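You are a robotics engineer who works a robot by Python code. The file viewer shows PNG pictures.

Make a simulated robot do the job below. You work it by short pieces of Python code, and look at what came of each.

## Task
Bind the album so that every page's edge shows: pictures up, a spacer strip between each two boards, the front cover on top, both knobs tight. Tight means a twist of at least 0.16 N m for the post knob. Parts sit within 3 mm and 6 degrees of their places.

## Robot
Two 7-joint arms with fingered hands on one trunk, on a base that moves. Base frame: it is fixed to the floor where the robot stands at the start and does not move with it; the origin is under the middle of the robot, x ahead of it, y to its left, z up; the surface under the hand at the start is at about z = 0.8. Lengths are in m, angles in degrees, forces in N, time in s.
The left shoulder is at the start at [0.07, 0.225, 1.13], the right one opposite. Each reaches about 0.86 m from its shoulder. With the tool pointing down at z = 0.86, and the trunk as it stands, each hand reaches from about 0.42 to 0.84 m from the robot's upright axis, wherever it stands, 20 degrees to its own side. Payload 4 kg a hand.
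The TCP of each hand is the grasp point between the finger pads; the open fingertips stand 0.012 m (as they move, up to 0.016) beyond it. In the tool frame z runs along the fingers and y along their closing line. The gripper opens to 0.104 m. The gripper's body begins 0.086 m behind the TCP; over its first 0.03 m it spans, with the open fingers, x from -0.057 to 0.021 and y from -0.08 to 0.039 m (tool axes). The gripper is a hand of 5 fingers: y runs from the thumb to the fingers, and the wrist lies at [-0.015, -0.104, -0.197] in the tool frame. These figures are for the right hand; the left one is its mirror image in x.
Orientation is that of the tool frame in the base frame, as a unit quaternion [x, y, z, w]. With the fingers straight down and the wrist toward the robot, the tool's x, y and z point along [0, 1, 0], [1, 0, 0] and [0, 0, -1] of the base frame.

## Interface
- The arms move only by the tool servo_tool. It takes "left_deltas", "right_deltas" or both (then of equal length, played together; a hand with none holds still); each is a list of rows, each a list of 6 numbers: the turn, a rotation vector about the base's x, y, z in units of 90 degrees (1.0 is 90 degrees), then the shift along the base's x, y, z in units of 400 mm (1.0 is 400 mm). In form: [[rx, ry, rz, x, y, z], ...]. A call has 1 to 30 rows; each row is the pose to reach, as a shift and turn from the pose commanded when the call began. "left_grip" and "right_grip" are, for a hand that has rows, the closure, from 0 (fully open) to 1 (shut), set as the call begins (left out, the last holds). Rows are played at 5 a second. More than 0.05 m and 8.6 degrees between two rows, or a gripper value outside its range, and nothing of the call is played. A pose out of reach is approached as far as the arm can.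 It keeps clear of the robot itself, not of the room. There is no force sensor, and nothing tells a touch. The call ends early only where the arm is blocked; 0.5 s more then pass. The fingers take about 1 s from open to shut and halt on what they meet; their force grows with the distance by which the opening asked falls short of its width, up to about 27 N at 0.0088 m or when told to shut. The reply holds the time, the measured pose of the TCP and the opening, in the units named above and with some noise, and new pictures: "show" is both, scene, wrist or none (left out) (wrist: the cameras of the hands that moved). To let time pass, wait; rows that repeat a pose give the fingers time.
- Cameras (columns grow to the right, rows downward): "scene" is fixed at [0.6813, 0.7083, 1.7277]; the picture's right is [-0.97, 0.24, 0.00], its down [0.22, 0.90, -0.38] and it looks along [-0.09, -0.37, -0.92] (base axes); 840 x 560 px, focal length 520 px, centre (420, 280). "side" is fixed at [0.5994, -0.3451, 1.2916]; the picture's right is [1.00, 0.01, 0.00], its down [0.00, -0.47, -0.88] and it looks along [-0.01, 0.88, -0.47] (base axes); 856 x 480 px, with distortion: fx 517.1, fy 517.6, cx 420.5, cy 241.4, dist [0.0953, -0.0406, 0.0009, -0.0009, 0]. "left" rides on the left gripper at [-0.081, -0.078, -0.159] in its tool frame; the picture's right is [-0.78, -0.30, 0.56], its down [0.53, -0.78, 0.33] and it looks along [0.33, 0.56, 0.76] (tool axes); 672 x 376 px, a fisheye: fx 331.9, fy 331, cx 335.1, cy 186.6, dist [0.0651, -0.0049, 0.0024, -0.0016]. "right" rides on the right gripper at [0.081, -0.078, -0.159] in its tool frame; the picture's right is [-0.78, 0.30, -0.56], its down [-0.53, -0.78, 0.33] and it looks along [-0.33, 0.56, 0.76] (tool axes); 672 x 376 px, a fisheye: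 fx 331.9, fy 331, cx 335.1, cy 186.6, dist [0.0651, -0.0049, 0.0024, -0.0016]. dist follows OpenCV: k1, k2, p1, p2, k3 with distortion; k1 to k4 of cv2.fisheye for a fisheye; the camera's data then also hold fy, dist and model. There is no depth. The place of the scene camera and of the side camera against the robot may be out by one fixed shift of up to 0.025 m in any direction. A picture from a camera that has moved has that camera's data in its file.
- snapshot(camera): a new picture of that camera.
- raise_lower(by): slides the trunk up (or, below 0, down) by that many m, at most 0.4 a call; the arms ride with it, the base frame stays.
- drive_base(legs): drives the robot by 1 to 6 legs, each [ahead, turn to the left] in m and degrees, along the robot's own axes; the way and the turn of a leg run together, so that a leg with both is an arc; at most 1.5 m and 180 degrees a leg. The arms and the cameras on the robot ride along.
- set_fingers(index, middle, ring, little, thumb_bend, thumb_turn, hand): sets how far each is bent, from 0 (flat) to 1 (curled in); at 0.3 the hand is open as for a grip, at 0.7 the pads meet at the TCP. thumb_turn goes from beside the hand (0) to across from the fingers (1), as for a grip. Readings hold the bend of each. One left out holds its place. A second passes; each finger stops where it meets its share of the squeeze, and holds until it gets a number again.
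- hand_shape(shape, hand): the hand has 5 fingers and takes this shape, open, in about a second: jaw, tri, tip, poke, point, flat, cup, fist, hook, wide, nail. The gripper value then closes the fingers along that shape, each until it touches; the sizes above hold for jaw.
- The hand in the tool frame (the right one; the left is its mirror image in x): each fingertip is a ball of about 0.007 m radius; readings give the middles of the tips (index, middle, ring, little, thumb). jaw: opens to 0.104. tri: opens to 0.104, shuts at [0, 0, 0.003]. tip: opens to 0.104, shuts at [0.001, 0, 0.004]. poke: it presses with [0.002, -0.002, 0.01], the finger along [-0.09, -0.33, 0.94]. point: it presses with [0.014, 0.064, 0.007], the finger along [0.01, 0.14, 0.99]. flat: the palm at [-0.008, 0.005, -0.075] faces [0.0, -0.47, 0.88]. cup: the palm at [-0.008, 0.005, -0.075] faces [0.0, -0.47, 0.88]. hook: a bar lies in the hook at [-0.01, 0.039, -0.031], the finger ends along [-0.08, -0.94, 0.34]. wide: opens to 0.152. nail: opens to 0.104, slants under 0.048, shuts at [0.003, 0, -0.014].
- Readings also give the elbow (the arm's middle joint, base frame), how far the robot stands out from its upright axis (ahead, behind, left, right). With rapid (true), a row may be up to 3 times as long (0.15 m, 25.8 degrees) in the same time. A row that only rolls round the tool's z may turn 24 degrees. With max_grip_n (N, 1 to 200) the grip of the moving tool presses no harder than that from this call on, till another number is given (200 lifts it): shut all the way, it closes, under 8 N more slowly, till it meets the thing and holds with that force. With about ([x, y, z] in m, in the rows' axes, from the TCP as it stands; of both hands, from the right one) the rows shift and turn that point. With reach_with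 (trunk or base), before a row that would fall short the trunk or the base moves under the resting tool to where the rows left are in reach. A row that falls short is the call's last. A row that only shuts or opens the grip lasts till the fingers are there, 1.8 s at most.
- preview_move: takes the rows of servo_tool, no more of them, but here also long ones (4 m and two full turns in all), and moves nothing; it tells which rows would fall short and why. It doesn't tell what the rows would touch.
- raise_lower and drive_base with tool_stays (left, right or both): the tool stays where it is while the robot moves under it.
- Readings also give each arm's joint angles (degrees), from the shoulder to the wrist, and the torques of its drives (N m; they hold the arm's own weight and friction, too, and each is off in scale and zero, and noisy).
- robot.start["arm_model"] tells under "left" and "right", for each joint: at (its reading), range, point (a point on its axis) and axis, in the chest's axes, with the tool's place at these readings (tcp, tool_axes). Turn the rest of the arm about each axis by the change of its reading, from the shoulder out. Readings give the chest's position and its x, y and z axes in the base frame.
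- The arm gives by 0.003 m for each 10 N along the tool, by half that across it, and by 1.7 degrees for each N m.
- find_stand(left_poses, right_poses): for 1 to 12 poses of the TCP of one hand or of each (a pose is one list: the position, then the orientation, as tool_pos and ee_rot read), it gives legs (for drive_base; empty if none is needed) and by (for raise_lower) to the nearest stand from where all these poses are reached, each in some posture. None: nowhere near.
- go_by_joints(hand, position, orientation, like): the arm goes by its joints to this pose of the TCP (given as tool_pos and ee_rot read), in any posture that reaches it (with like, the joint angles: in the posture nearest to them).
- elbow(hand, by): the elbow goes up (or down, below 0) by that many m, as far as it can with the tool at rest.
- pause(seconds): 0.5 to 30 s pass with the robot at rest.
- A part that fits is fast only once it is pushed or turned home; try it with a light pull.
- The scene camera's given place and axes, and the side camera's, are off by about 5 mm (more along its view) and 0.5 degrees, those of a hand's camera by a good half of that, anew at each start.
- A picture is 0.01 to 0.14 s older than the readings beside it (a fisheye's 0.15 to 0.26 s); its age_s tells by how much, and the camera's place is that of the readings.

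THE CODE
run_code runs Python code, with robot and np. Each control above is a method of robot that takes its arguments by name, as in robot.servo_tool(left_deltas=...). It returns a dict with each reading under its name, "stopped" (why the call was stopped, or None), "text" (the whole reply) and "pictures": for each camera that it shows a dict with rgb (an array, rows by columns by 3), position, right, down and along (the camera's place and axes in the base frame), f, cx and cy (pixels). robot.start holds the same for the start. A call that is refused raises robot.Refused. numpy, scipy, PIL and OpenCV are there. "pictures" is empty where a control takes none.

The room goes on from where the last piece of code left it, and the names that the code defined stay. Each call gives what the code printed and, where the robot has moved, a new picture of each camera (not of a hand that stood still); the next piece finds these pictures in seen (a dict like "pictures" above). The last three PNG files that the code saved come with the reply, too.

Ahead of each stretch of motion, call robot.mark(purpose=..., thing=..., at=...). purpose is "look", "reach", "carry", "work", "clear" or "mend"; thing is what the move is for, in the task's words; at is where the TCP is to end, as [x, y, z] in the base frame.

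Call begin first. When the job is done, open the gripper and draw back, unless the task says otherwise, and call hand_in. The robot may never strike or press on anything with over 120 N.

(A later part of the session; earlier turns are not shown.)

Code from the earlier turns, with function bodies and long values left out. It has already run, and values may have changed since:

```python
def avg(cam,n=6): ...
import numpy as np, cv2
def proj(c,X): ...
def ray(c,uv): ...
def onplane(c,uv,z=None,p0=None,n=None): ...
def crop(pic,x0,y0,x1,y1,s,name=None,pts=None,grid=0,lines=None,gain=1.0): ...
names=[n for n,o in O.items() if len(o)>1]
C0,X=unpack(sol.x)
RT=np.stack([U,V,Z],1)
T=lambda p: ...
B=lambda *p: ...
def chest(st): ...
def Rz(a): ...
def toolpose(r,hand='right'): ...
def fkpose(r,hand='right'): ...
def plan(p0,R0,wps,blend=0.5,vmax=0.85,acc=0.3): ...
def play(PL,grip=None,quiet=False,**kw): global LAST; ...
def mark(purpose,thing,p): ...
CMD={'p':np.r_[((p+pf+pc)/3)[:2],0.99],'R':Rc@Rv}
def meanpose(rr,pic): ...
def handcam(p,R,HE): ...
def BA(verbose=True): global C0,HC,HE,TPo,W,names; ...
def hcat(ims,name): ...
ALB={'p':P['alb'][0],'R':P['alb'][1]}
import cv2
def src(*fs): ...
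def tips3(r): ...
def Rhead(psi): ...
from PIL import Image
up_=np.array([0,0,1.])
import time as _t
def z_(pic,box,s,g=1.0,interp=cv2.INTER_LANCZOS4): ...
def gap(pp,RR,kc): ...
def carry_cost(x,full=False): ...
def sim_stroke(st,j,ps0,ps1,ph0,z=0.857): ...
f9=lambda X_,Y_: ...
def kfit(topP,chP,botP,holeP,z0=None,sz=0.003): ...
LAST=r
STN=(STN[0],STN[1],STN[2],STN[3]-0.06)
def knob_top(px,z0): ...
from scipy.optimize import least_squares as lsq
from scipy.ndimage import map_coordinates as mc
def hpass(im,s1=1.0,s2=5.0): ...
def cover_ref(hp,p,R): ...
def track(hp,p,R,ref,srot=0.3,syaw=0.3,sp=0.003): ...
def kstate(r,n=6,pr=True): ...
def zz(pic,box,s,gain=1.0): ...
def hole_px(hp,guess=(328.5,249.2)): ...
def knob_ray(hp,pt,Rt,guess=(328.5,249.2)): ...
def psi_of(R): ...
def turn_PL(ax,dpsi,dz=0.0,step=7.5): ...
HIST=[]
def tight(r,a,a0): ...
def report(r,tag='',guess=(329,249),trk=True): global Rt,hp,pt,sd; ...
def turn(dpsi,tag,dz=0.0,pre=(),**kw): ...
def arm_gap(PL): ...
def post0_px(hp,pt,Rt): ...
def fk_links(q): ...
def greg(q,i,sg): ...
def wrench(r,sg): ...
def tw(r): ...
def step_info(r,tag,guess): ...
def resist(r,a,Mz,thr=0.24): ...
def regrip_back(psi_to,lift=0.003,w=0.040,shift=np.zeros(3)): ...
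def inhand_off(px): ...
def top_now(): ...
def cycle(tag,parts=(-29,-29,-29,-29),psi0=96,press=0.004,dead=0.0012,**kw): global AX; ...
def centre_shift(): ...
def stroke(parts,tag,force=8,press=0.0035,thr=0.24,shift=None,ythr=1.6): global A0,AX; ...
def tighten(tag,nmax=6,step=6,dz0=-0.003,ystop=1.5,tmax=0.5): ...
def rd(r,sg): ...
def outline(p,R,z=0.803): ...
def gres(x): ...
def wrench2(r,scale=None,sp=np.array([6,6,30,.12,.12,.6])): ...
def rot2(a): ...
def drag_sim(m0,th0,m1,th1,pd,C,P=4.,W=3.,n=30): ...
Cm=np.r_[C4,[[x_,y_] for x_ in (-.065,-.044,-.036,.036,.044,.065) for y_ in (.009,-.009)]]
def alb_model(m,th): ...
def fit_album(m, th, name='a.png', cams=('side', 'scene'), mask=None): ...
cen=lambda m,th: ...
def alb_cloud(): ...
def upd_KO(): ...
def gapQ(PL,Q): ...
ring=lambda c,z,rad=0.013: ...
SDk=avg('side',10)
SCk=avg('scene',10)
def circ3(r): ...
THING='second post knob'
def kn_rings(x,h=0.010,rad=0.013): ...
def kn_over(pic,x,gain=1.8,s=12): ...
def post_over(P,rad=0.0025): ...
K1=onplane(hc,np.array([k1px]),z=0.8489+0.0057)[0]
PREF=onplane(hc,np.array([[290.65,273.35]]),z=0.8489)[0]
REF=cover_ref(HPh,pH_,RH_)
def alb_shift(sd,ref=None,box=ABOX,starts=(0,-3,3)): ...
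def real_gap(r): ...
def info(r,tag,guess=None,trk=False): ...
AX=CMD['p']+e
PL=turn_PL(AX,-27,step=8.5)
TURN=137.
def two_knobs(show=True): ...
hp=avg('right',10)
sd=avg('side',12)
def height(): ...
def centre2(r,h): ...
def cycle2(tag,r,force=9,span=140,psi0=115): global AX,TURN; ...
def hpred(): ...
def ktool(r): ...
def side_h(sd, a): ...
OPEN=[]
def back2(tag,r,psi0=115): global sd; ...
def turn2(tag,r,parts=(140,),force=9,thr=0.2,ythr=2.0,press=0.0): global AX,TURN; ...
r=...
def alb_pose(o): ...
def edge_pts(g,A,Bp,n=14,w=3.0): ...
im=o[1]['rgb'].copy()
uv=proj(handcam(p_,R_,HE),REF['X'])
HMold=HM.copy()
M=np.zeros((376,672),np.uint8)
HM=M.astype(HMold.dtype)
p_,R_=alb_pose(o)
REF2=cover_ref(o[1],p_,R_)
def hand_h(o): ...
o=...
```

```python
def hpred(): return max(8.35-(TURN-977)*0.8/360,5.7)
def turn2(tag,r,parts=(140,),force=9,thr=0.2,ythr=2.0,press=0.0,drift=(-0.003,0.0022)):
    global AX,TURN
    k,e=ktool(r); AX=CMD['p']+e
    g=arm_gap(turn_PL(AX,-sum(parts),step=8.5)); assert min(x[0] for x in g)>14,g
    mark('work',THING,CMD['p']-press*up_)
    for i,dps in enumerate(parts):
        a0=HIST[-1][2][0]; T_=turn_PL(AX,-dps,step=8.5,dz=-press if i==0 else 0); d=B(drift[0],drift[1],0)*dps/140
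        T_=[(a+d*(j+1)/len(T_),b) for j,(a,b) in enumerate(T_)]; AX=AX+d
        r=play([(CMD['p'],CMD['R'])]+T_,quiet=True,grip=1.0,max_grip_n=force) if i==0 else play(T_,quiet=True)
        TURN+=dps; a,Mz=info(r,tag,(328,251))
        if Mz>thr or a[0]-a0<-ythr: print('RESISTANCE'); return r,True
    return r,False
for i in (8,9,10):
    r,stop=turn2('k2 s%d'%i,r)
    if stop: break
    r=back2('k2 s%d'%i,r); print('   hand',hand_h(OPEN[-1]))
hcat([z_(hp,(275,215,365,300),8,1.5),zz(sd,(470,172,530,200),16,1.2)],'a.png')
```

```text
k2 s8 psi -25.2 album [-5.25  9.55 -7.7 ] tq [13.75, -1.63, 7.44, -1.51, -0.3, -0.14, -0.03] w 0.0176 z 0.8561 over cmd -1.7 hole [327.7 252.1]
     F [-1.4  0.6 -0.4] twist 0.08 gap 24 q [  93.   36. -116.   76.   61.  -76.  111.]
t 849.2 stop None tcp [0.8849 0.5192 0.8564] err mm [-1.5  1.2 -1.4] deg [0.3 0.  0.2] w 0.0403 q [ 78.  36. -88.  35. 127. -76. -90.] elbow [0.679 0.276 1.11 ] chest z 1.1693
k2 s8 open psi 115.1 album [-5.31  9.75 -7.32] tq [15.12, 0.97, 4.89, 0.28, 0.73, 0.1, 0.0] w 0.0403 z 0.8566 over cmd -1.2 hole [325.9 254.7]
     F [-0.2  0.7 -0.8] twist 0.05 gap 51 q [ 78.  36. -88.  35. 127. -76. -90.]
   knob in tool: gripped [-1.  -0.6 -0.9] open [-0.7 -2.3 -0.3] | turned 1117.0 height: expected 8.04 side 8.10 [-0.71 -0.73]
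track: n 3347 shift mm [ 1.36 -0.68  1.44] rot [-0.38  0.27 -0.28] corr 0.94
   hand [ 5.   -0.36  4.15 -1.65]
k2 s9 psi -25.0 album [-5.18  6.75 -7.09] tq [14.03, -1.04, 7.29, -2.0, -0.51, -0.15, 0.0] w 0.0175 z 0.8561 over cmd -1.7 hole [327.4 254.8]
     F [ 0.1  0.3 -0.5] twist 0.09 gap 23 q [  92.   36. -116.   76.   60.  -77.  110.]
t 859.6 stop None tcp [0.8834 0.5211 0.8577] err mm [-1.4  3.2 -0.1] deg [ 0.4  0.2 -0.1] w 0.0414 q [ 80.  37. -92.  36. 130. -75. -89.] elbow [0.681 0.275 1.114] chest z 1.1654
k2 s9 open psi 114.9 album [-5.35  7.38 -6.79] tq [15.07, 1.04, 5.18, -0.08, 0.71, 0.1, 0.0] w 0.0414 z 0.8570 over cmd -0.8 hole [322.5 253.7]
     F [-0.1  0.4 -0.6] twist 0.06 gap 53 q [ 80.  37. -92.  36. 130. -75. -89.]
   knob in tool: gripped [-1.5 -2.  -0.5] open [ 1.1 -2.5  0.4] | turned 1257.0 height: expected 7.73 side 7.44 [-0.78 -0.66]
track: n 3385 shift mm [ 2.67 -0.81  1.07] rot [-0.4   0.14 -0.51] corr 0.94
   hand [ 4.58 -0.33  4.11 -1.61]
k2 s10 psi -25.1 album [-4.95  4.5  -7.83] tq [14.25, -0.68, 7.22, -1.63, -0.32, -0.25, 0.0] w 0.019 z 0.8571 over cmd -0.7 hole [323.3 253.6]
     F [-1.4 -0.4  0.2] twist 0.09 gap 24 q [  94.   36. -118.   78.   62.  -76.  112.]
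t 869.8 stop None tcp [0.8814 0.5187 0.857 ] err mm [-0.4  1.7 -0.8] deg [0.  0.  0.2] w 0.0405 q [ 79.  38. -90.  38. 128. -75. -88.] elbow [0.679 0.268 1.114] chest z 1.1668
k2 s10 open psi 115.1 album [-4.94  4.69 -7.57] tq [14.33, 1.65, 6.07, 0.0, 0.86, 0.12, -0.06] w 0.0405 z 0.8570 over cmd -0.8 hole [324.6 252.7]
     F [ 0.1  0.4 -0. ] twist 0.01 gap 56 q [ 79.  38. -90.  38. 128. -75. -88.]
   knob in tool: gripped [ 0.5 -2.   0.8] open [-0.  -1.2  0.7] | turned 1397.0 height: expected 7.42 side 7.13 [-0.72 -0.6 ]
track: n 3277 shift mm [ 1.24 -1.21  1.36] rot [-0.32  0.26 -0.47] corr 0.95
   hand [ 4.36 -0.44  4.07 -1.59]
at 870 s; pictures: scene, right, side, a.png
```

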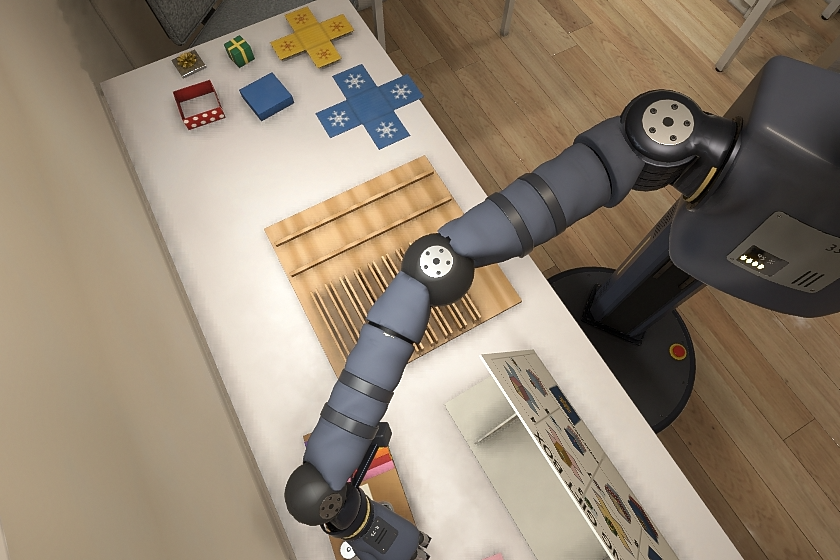

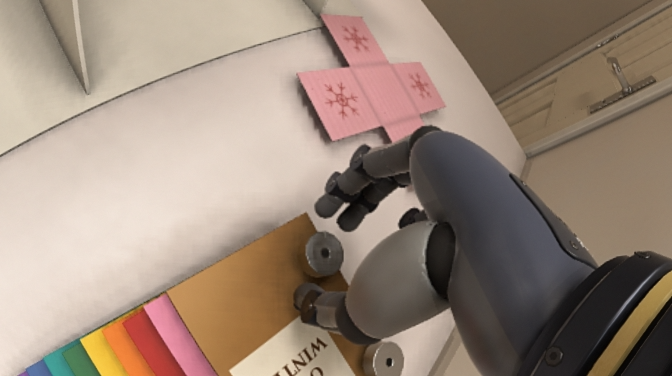

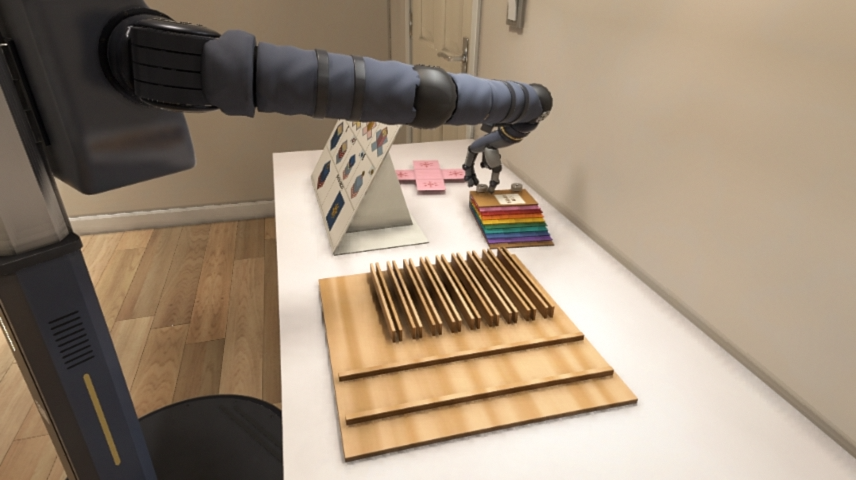

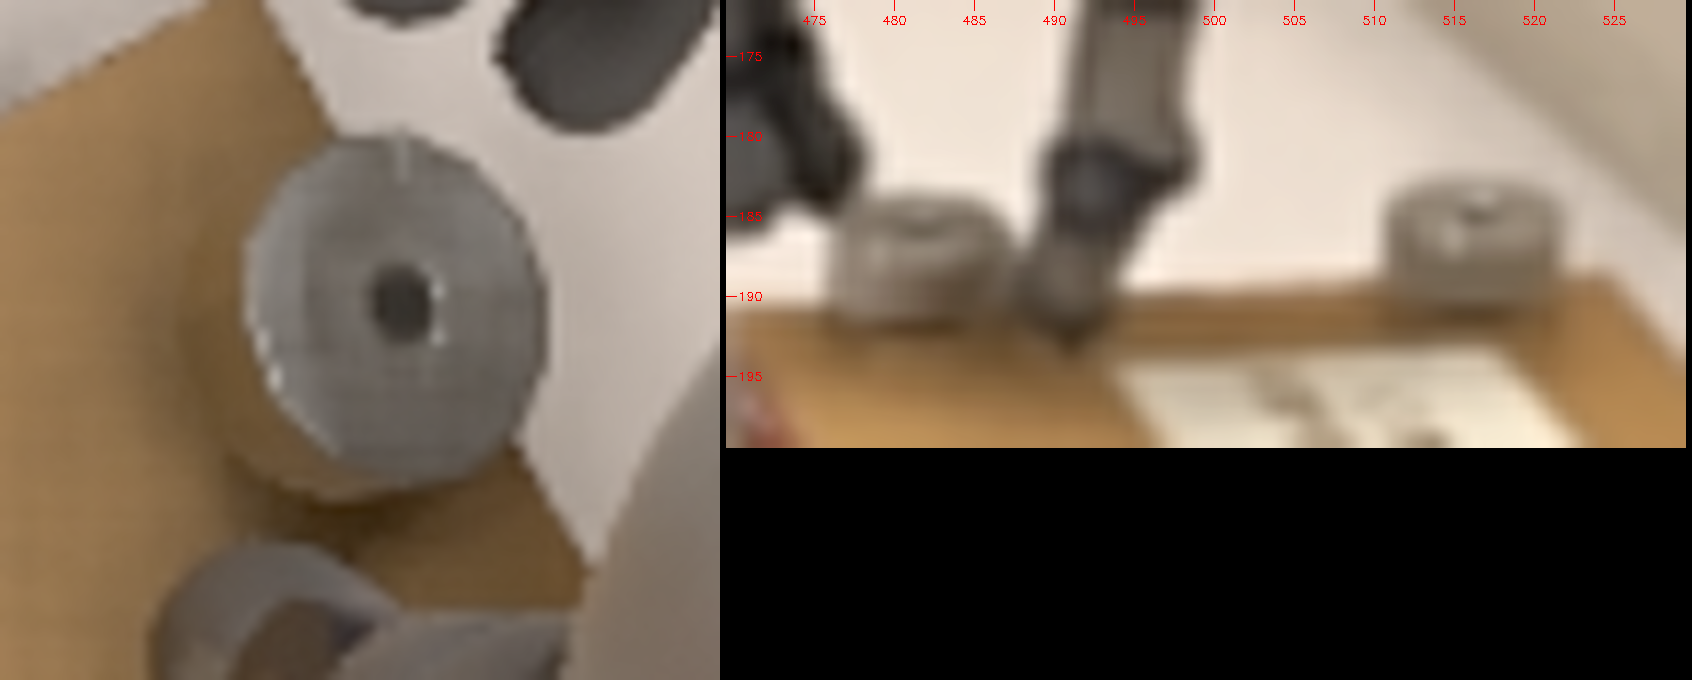

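```python
ZCMD=0.8570
for i in (11,12):
    r,stop=turn2('k2 s%d'%i,r,drift=(-0.0006,0.0022))
    if stop: break
    r=back2('k2 s%d'%i,r); print('   hand',hand_h(OPEN[-1]))
hcat([z_(hp,(275,215,365,300),8,1.5),zz(sd,(470,172,530,200),16,1.2)],'a.png')
```

```text
k2 s11 psi -25.0 album [-1.54 12.44 -9.18] tq [13.65, -0.77, 6.95, -2.29, -0.37, -0.33, 0.04] w 0.0183 z 0.8566 over cmd -1.2 hole [327.9 253.2]
     F [-0.3 -0.5 -0.6] twist 0.18 gap 23 q [  95.   36. -118.   78.   62.  -76.  112.]
t 880.1 stop None tcp [0.8803 0.5192 0.8567] err mm [-1.   2.7 -0.3] deg [ 0.1  0.  -0. ] w 0.0402 q [ 80.  38. -92.  39. 129. -74. -88.] elbow [0.679 0.267 1.114] chest z 1.1631
k2 s11 open psi 115.0 album [ 5.65 12.86 -8.86] tq [14.89, 1.17, 5.66, -0.17, 0.74, 0.13, -0.01] w 0.0402 z 0.8563 over cmd -0.7 hole [327.1 253.2]
     F [ 0.1  0.3 -0.3] twist 0.06 gap 57 q [ 80.  38. -92.  39. 129. -74. -88.]
   knob in tool: gripped [-2.  -0.5  0.6] open [-1.4 -0.9  0.3] | turned 1537.0 height: expected 7.11 side 3.19 [-0.78  0.85]
track: n 2257 shift mm [ 3.98 -1.49  1.31] rot [-0.01 -0.01 -3.05] corr 0.16
   hand [ 4.7   5.83 -0.53  4.09]
k2 s12 psi -25.1 album [10.51  7.18 -9.48] tq [13.95, -1.47, 6.81, -1.57, -0.29, -0.23, -0.1] w 0.008 z 0.8559 over cmd -1.1 hole [327.6 251. ]
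     F [-1.2 -0.3 -0.9] twist 0.02 gap 21 q [  93.   36. -116.   77.   61.  -77.  111.]
t 890.7 stop None tcp [0.8818 0.5204 0.8561] err mm [-1.6  1.9 -0.9] deg [ 0.2 -0.1  0.1] w 0.0381 q [ 79.  38. -90.  38. 128. -75. -89.] elbow [0.682 0.269 1.113] chest z 1.1662
k2 s12 open psi 115.1 album [  9.37   8.8  -20.08] tq [15.11, 2.24, 5.2, -0.44, 0.55, 0.32, -0.09] w 0.0381 z 0.8563 over cmd -0.7 hole [321.6 254.8]
     F [ 1.4 -0.1 -0.9] twist 0.05 gap 56 q [ 79.  38. -90.  38. 128. -75. -89.]
   knob in tool: gripped [-1.2  0.5  0.2] open [ 1.3 -3.3  0.6] | turned 1677.0 height: expected 6.79 side 3.03 [-1.22  0.35]
track: n 1326 shift mm [-1.61  0.64 -1.89] rot [ 0.05  0.05 -2.76] corr 0.05
   hand [13.   11.21 13.79 -1.69]
at 891 s; pictures: scene, side, a.png
```

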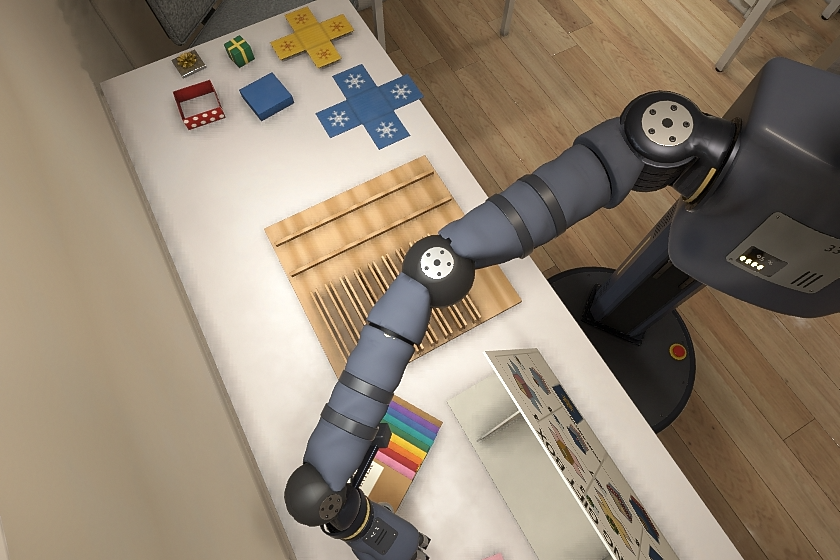

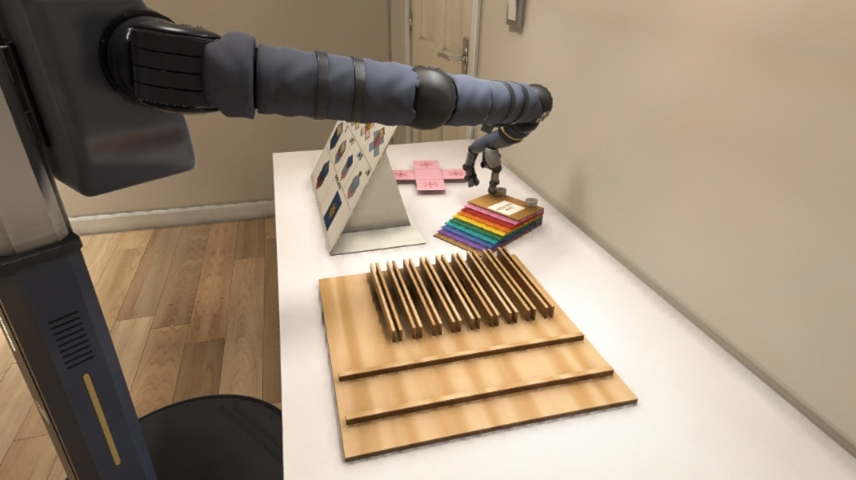

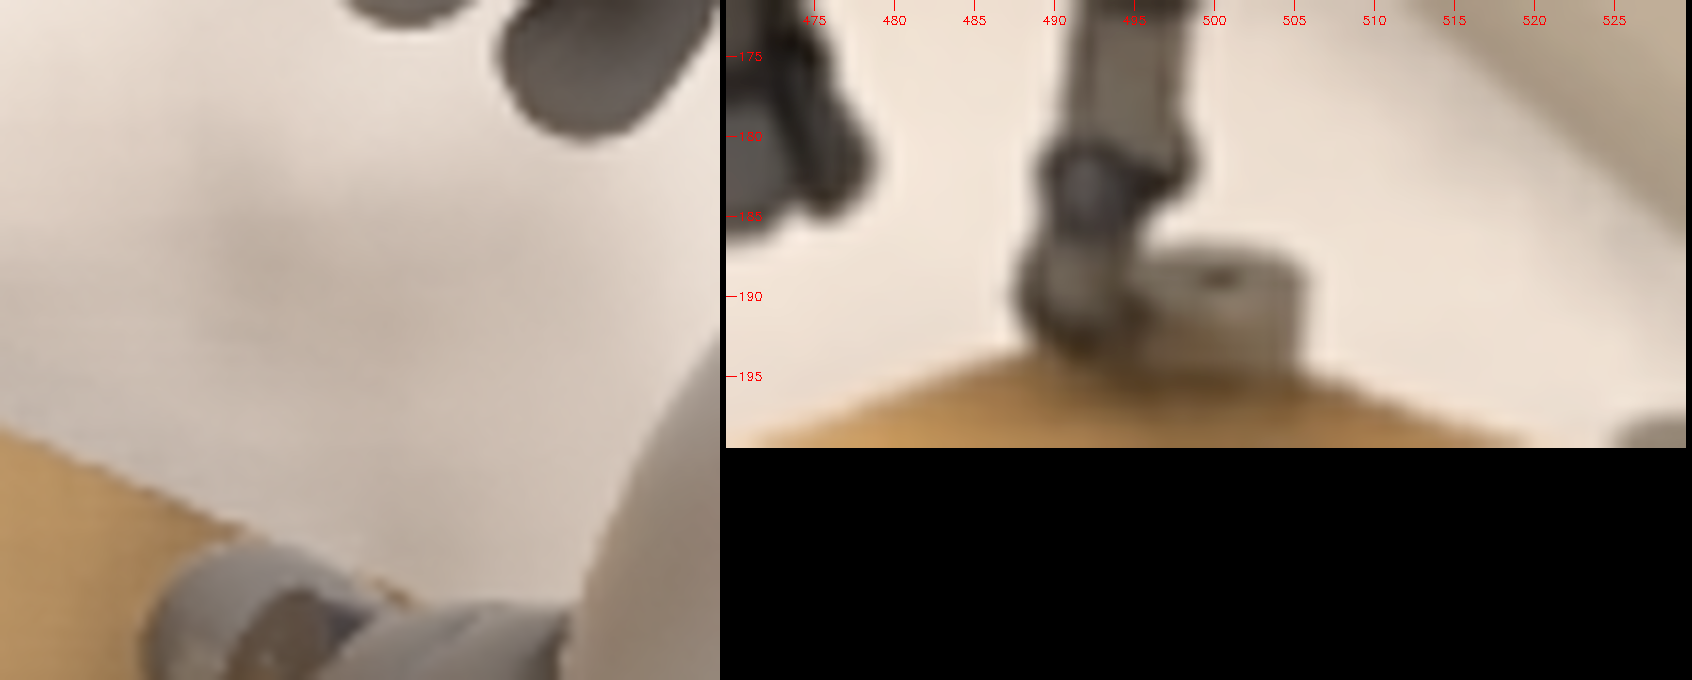

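```python
sc=avg('scene',8); sd=avg('side',8); hp=avg('right',6)
Image.fromarray(hp['rgb']).save('c.png')
o=OPEN[-2]
hcat([crop(o[2],300,130,570,290,3.2,grid=20),crop(sd,300,130,570,290,3.2,grid=20)],'a.png')
hcat([crop(SCk,280,320,620,560,2.6,grid=20),crop(sc,280,320,620,560,2.6,grid=20)],'b.png')
tips3(r); print(wrench2(r)[:2])
```

```text
tips [[9.6, 26.8, 4.0], [-8.6, 27.4, 4.0], [-0.1, -28.9, 3.1]] roll -2 pitch 1 [0.55, 0.55, 0.95, 0.96, 0.56, 1.0]
(array([ 1.4491, -0.0521, -0.8863]), np.float64(0.04600788674580705))
at 891 s; pictures: c.png, a.png, b.png
```

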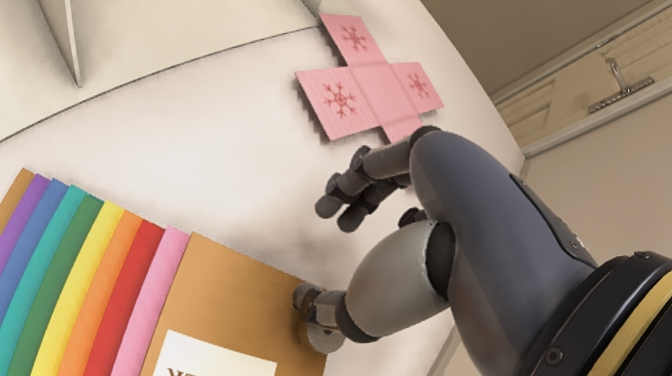

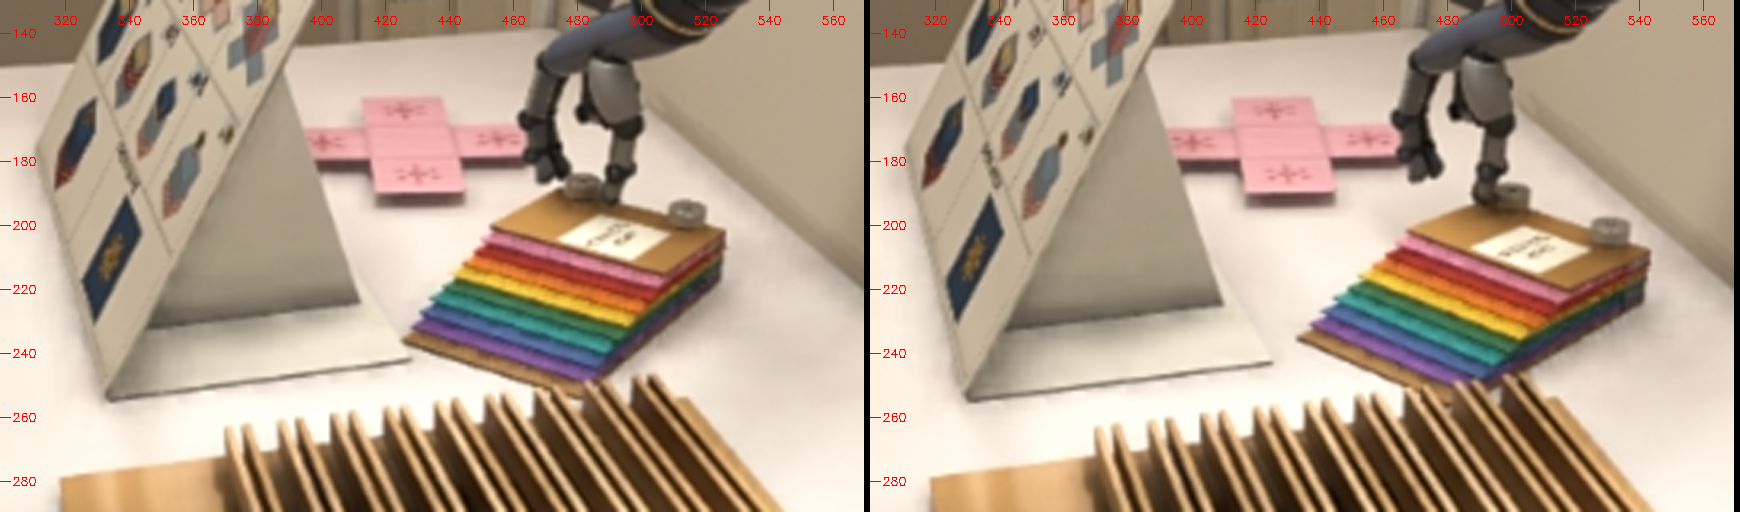

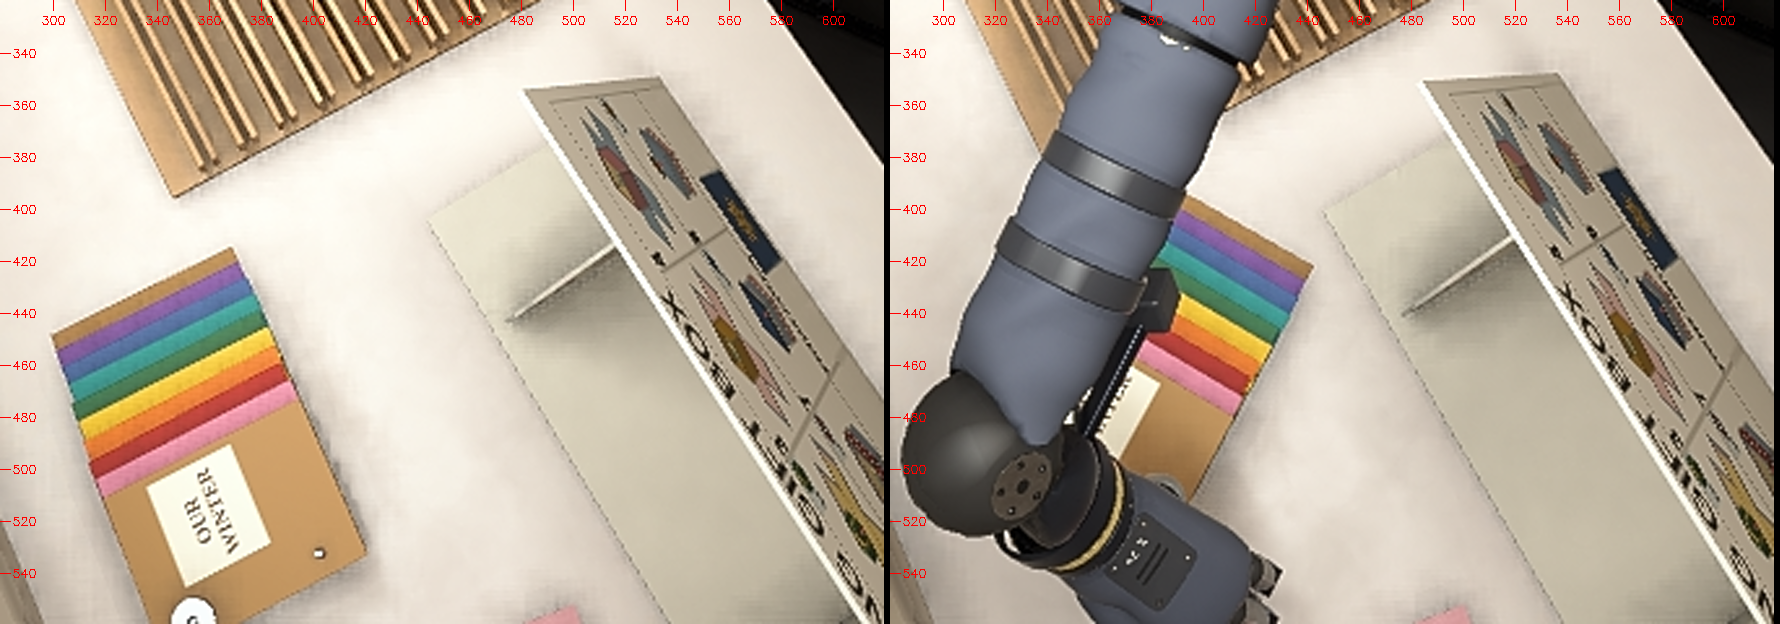

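```python
_gx,_gy=np.meshgrid(np.arange(-0.069,0.0691,0.003),np.arange(-0.197,0.012,0.002))
def _top(y): return np.clip(np.floor((y+0.191)/0.012),0,9)*0.004
TX=np.c_[_gx.ravel(),_gy.ravel(),_top(_gy.ravel())]
TX=TX[(TX[:,1]<-0.022)]
def lcol(pic,s):
    im=np.log(pic['rgbf'].astype(np.float32)+10); im=cv2.GaussianBlur(im,(0,0),s) if s else im
    return np.dstack([im[...,0]-im[...,1],im[...,1]-im[...,2],0.35*im.mean(2)])
def samp(im,cam,m,th):
    p0,R0=alb_model(m,th); uv=proj(C0[cam],p0+TX@R0.T); return np.stack([mc(im[...,k],uv.T[::-1],order=1,mode='nearest') for k in range(3)],1)
MREF=(np.array([0.9185,0.5262]),-2.8)
TPL={(cam,s):samp(lcol(pic,s),cam,*MREF) for cam,pic in (('side',SDk),('scene',SCk)) for s in (2.0,0.7)}
def alb_find(pics,knob=None,m_=None,th_=None,wide=True):
    ims={(cam,s):lcol(pics[cam],s) for cam in pics for s in (2.0,0.7)}
    def res_(x,s):
        d=np.concatenate([(samp(ims[cam,s],cam,x[:2]*1e-3,x[2])-TPL[cam,s]).ravel() for cam in pics]); return np.sign(d)*0.12*np.sqrt(np.log1p((d/0.12)**2))
    jac=lambda s:(lambda x,s_=None:np.array([(res_(x+0.1*e,s)-res_(x-0.1*e,s))/0.2 for e in np.eye(3)]).T)
    c=[]
    for th in (np.arange(-80,30,4.) if wide else [th_-3,th_,th_+3]):
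        for du in (-6,0,6):
            for dv in (-8,-4,0,4,8):
                x=np.r_[(np.array(knob)+rot2(th)@[0.04,0])*1000+[du,dv],th]; c.append(((res_(x,2.0)**2).sum(),x))
    c.sort(key=lambda t:t[0]); x=c[0][1]
    for s in (2.0,0.7): sol=lsq(lambda x:res_(x,s),x,jac=jac(s),max_nfev=12); x=sol.x
    return x[:2]*1e-3,x[2],float(np.sqrt(2*sol.cost/len(sol.fun)))
kn=T(onplane(C0['side'],np.array([[500.3,188.8]]),z=0.856)[0]); print('knob 2',kn,'knob 1',T(onplane(C0['side'],np.array([[531,199.6]]),z=0.8546)[0]))
t0=_t.time(); m0,th0,e=alb_find({'side':sd,'scene':sc},kn[:2]); print(m0,th0,e,_t.time()-t0,'post0',m0-rot2(th0)@[0.04,0])
print('side only',alb_find({'side':sd},kn[:2]))
for o in OPEN[-4:-1]: print(o[0],alb_find({'side':o[2]},T(toolpose(o[3])[0])[:2]))
fit_album(m0,th0,'a.png')
print('corners',[np.round(m0+rot2(th0)@c_,4) for c_ in ([-.065,-.191],[.065,-.191],[.065,.012],[-.065,.012])])
print('tray corners',T(onplane(C0['scene'],np.array([[346.5,395.5],[521,301.5]]),z=0.807)))
print('stand foot before/after',T(onplane(C0['scene'],np.array([[444.5,405],[446.3,401.5]]),z=0.802)))
```

```text
knob 2 [0.9137 0.4903 0.856 ] knob 1 [0.9551 0.4219 0.8546]
[0.9344 0.4598] -57.670832368296026 0.08545372635126114 2.143352508544922 post0 [0.913  0.4936]
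side only (array([0.934 , 0.4613]), np.float64(-57.217334677497966), 0.06393665820360184)
1257.0 (array([0.9234, 0.5162]), np.float64(-7.5037222136237895), 0.05099216103553772)
1397.0 (array([0.9213, 0.5156]), np.float64(-7.256558687612355), 0.050688017159700394)
1537.0 (array([0.9062, 0.4918]), np.float64(-47.81024263522021), 0.06058082357048988)
corners [array([0.7383, 0.4126]), array([0.8078, 0.3027]), array([0.9793, 0.4113]), array([0.9098, 0.5211])]
tray corners [[0.8638 0.2911 0.807 ]
 [0.4978 0.2925 0.807 ]]
stand foot before/after [[0.7208 0.3885 0.802 ]
 [0.7149 0.3847 0.802 ]]
at 891 s; pictures: a.png
```

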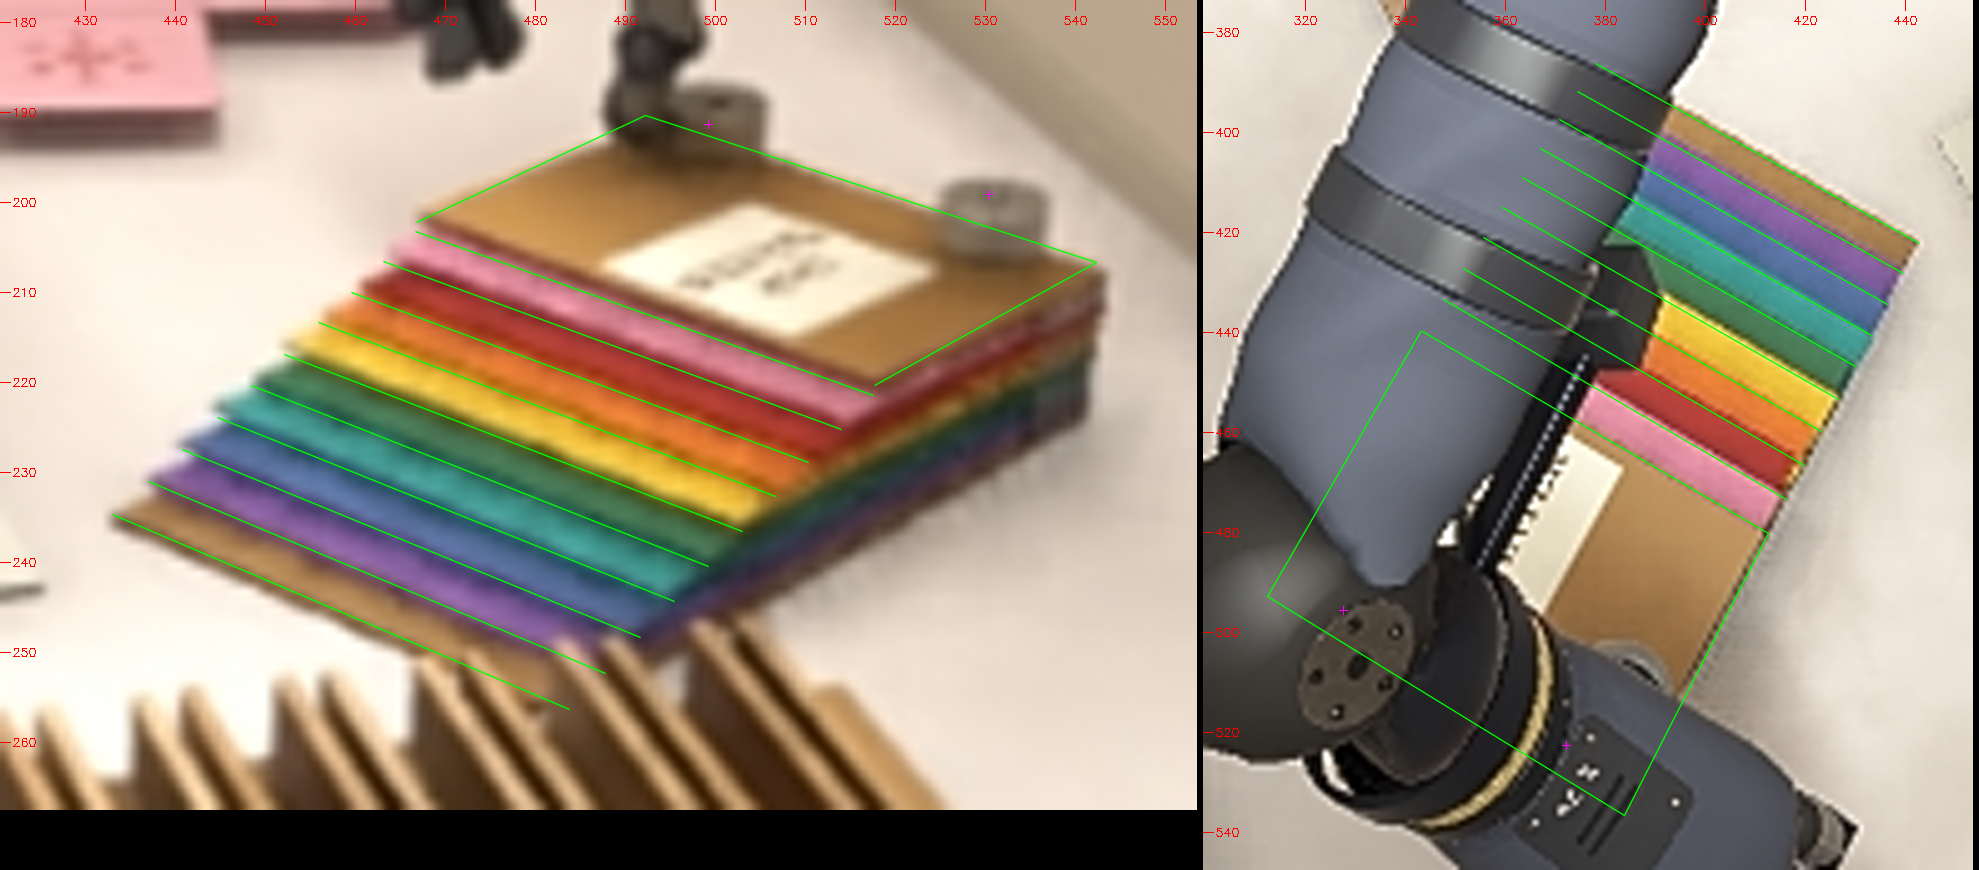

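```python
print(Cm if len(Cm)<12 else Cm.shape)
m0=np.array([0.9342,0.4603]); th0=-57.5; ALB['p'],ALB['R']=alb_model(m0,th0); upd_KO()
from scipy.interpolate import CubicSpline
def mk_model(C,cy=-0.068):
    A_=np.c_[np.ones(len(C)),C]; N=np.clip(A_@np.linalg.solve(A_.T@A_,np.r_[1,0,cy]),0,None); rr=C-[-0.04,0]
    angs=np.radians(np.arange(0,361,5)); ws=np.linspace(-20,20,801); W=[]
    for a in angs:
        cost=(N*np.hypot(np.cos(a)-ws[:,None]*rr[:,1],np.sin(a)+ws[:,None]*rr[:,0])).sum(1); W.append(ws[cost.argmin()])
    return angs,np.array(W)
Cu=np.stack(np.meshgrid(np.linspace(-.058,.058,8),np.linspace(-.18,.002,12)),-1).reshape(-1,2)
C4=np.array([[-.065,-.191],[.065,-.191],[.065,.012],[-.065,.012]])
MODS={'Cm':mk_model(np.array(Cm)),'uni':mk_model(Cu),'c4':mk_model(C4)}
def lead(P,th,mod):
    out=[th]
    for a,b in zip(P[:-1],P[1:]):
        d=b-a; ang=(np.arctan2(d[1],d[0])-np.radians(th))%(2*np.pi); th+=np.degrees(np.interp(ang,*MODS[mod])*np.linalg.norm(d)); out.append(th)
    return np.array(out)
kA=m0-rot2(th0)@[0.04,0]; kB=np.array([0.8706,0.5186]); cB=kB+rot2(-3.4)@[0.04,-0.09]
def kpath(x,n=60):
    W=np.r_[[kA],x.reshape(-1,2)]; s=np.linspace(0,1,n)[:,None]
    return (1-s)**3*W[0]+3*s*(1-s)**2*W[1]+3*s*s*(1-s)*W[2]+s**3*W[3]
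def clear(P,TH):
    g=[]
    for p_,t_ in zip(P,TH):
        c=p_+(C4+[0.04,0])@rot2(t_).T; g.append([c[:,1].min()-0.291,c[:,0].min()-0.722,1.065-c[:,0].max()])
    return np.array(g)
def lcost(x,mod='Cm',full=False):
    P=kpath(x); TH=lead(P,th0,mod); L=np.linalg.norm(np.diff(P,axis=0),axis=1).sum(); g=clear(P,TH); ec=P[-1]+rot2(TH[-1])@[0.04,-0.09]-cB
    c=L*100+(np.linalg.norm(P[-1]-kB)*100)**2*1.5+(np.linalg.norm(ec-[0.004,0.003])*100)**2*1.5+(max(0,-4-TH[-1])/4)**2+max(0,0.011-g[:,0].min())*3000+max(0,0.015-g[:,1].min())*3000+max(0,0.02-g[:,2].min())*3000+max(0,0.845-P[:,0].min())*500
    return (c,P,TH,L,g.min(0),ec) if full else c
from scipy.optimize import minimize
s_=minimize(lcost,np.array([0.95,0.58,0.83,0.60,0.868,0.525]),method='Nelder-Mead',options=dict(maxfev=700,xatol=1e-4,fatol=1e-2)); XL=s_.x; print(XL)
for mod in MODS:
    c,P,TH,L,g,ec=lcost(XL,mod,True); print(mod,'cost %.1f L %.3f'%(c,L),'yaw',np.round(TH[::10]),round(TH[-1],1),'gaps',g,'centre err',ec)
print(np.round(kpath(XL,13),3))
```

```text
(16, 2)
[1.0927 0.4722 0.7852 0.8479 0.8706 0.5209]
Cm cost 40.0 L 0.390 yaw [-58. -67. -56. -37. -22. -13.] -5.2 gaps [0.0119 0.0162 0.0341] centre err [-0.0029  0.0013]
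uni cost 217.3 L 0.390 yaw [-58. -73. -56. -32. -12.   5.] 42.7 gaps [ 0.0119  0.0162 -0.0122] centre err [0.0558 0.0555]
c4 cost 45.7 L 0.390 yaw [-58. -67. -56. -38. -24. -16.] -10.5 gaps [0.0119 0.0162 0.0342] centre err [-0.0116 -0.0012]
[[0.913 0.494]
 [0.948 0.496]
 [0.966 0.511]
 [0.97  0.535]
 [0.963 0.564]
 [0.947 0.594]
 [0.927 0.622]
 [0.905 0.643]
 [0.884 0.654]
 [0.866 0.652]
 [0.857 0.631]
 [0.857 0.589]
 [0.871 0.521]]
at 891 s; pictures: none, as the robot has not moved
```

```python
K2=B(0.9133,0.4922,0.8561)
off=B(0.0014,-0.0021,0.0007)
Rn=Rhead(108); pH=K2+off+0.0175*up_
wps=[(CMD['p']+B(-0.001,0.001,0.0185),CMD['R'],0.25),(pH,Rn,0.35)]
PL=plan(CMD['p'],CMD['R'],wps,blend=0.08); print(np.round([T(p) for p,_ in PL],4)); print(arm_gap(PL))
PLt=PL+[(pH-0.016*up_,Rhead(a)) for a in np.arange(108,-45,-8.)]; print(arm_gap(PLt))
```

```text
[[0.8831 0.5189 0.8639]
 [0.8849 0.5173 0.8748]
 [0.8972 0.5061 0.875 ]
 [0.9095 0.4948 0.8745]
 [0.9147 0.4901 0.8743]]
Traceback (most recent call last):
  File "code383", line 5, in <module>
    PL=plan(CMD['p'],CMD['R'],wps,blend=0.08); print(np.round([T(p) for p,_ in PL],4)); print(arm_gap(PL))
                                                                                              ~~~~~~~^^^^
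  File "code310", line 4, in arm_gap
    for Q,e in tryq(PL,np.array(LAST['right_joint angles']))[:2]:
               ~~~~^^^^^^^^^^^^^^^^^^^^^^^^^^^^^^^^^^^^^^^^^
  File "code103", line 9, in tryq
    o,e=simq(q0,PL,p0,R0,lam=lam,center=c); res_.append((o,e))
        ~~~~^^^^^^^^^^^^^^^^^^^^^^^^^^^^^^
  File "code102", line 10, in simq
    x0,Rx0,_,_=fkf(q); dp=x0-cR.T@(p0-cp)
                             ~~~~^^~~~~~~
ValueError: matmul: Input operand 1 has a mismatch in its core dimension 0, with gufunc signature (n?,k),(k,m?)->(n?,m?) (size 3 is different from 60)
at 891 s; pictures: none, as the robot has not moved
```

```python
src(chest); print(RT, np.degrees(np.arctan2(RT[1,0],RT[0,0])), STN)
import types
mine=['TH','P','L','M','C4','Cu','kA','kB','cB','XL','TX','K1','K2','KT','OPEN','HH','TURN','off','clear','lead','samp','height','info','ring','kpath','ZCMD','TPL','MODS','Pt','KG','K0','P0']
for n,f in list(globals().items()):
    if isinstance(f,types.FunctionType):
        def names(c): 
            s=set(c.co_names)
            for k in c.co_consts:
                if isinstance(k,types.CodeType): s|=names(k)
            return s
        u=[m for m in mine if m in names(f.__code__)]
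        if u: print(n,u)
```

```text
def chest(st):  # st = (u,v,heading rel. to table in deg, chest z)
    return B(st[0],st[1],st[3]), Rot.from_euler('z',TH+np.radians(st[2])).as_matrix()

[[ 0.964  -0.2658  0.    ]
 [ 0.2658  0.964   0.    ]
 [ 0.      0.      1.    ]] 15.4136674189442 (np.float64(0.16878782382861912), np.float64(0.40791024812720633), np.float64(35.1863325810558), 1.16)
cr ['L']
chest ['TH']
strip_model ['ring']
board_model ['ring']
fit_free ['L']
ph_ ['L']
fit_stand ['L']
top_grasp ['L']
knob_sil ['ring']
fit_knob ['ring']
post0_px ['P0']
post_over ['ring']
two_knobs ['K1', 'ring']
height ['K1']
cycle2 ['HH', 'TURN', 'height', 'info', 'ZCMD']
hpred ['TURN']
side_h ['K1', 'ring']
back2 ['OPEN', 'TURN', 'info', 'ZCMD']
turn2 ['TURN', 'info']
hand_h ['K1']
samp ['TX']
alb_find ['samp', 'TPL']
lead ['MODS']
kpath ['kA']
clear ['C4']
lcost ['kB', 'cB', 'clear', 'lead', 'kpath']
at 891 s; pictures: none, as the robot has not moved
```

```python
TH=np.arctan2(RT[1,0],RT[0,0]); print(T(fkpose(LAST)[0]),T(toolpose(LAST)[0]))
print(arm_gap(PL))
PLt=PL+[(pH-0.016*up_,Rhead(a)) for a in np.arange(108,-45,-8.)]; print(arm_gap(PLt))
assert np.linalg.norm(fkpose(LAST)[0]-toolpose(LAST)[0])<0.004 and min(x[1] for x in arm_gap(PL))>12
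mark('mend',THING,pH-0.016*up_)
r=play(PL+PL[-1:]*2)
hp=avg('right',6); sd=avg('side',6); p,R=meanpose(r,hp); hc=handcam(p,R,HE)
px=hole_px(hp,proj(hc,K2)[0]); print(px,proj(hc,K2)[0]); 
for z in (0.855,0.8561,0.857): print(T(onplane(hc,np.array([px+[0.45,0]]),z=z)[0]))
print('tcp',T(p)); print(alb_find({'side':sd},(0.913,0.4935),th_=-57.5,wide=False))
hcat([z_(hp,(275,215,365,300),8,1.5),zz(sd,(485,175,545,215),16,1.2)],'a.png')
```

```text
[0.8812 0.5194 0.8575] [0.8818 0.5204 0.8561]
[(58, 28, [81, 38, -90, 31, 129, -77, -88], np.float64(0.0)), (58, 28, [81, 38, -90, 31, 129, -77, -88], np.float64(0.0001))]
[(28, 26, [92, 33, -116, 64, 68, -83, 117], np.float64(0.0)), (28, 26, [91, 33, -115, 64, 67, -83, 117], np.float64(0.0004))]
t 892.2 stop None tcp [0.9137 0.4909 0.8727] err mm [-1.   0.8 -1.6] deg [-0.2  0.2  0.3] w 0.0395 q [ 80.  38. -88.  30. 127. -77. -88.] elbow [0.681 0.268 1.12 ] chest z 1.1662
[313.6903 257.6468] [313.5234 253.8351]
[0.9155 0.4913 0.855 ]
[0.9151 0.4907 0.8561]
[0.9149 0.4902 0.857 ]
tcp [0.913  0.4904 0.8728]
(array([0.9345, 0.4612]), np.float64(-57.52502007746037), 0.06209982931613922)
at 892 s; pictures: scene, right, side, a.png
```

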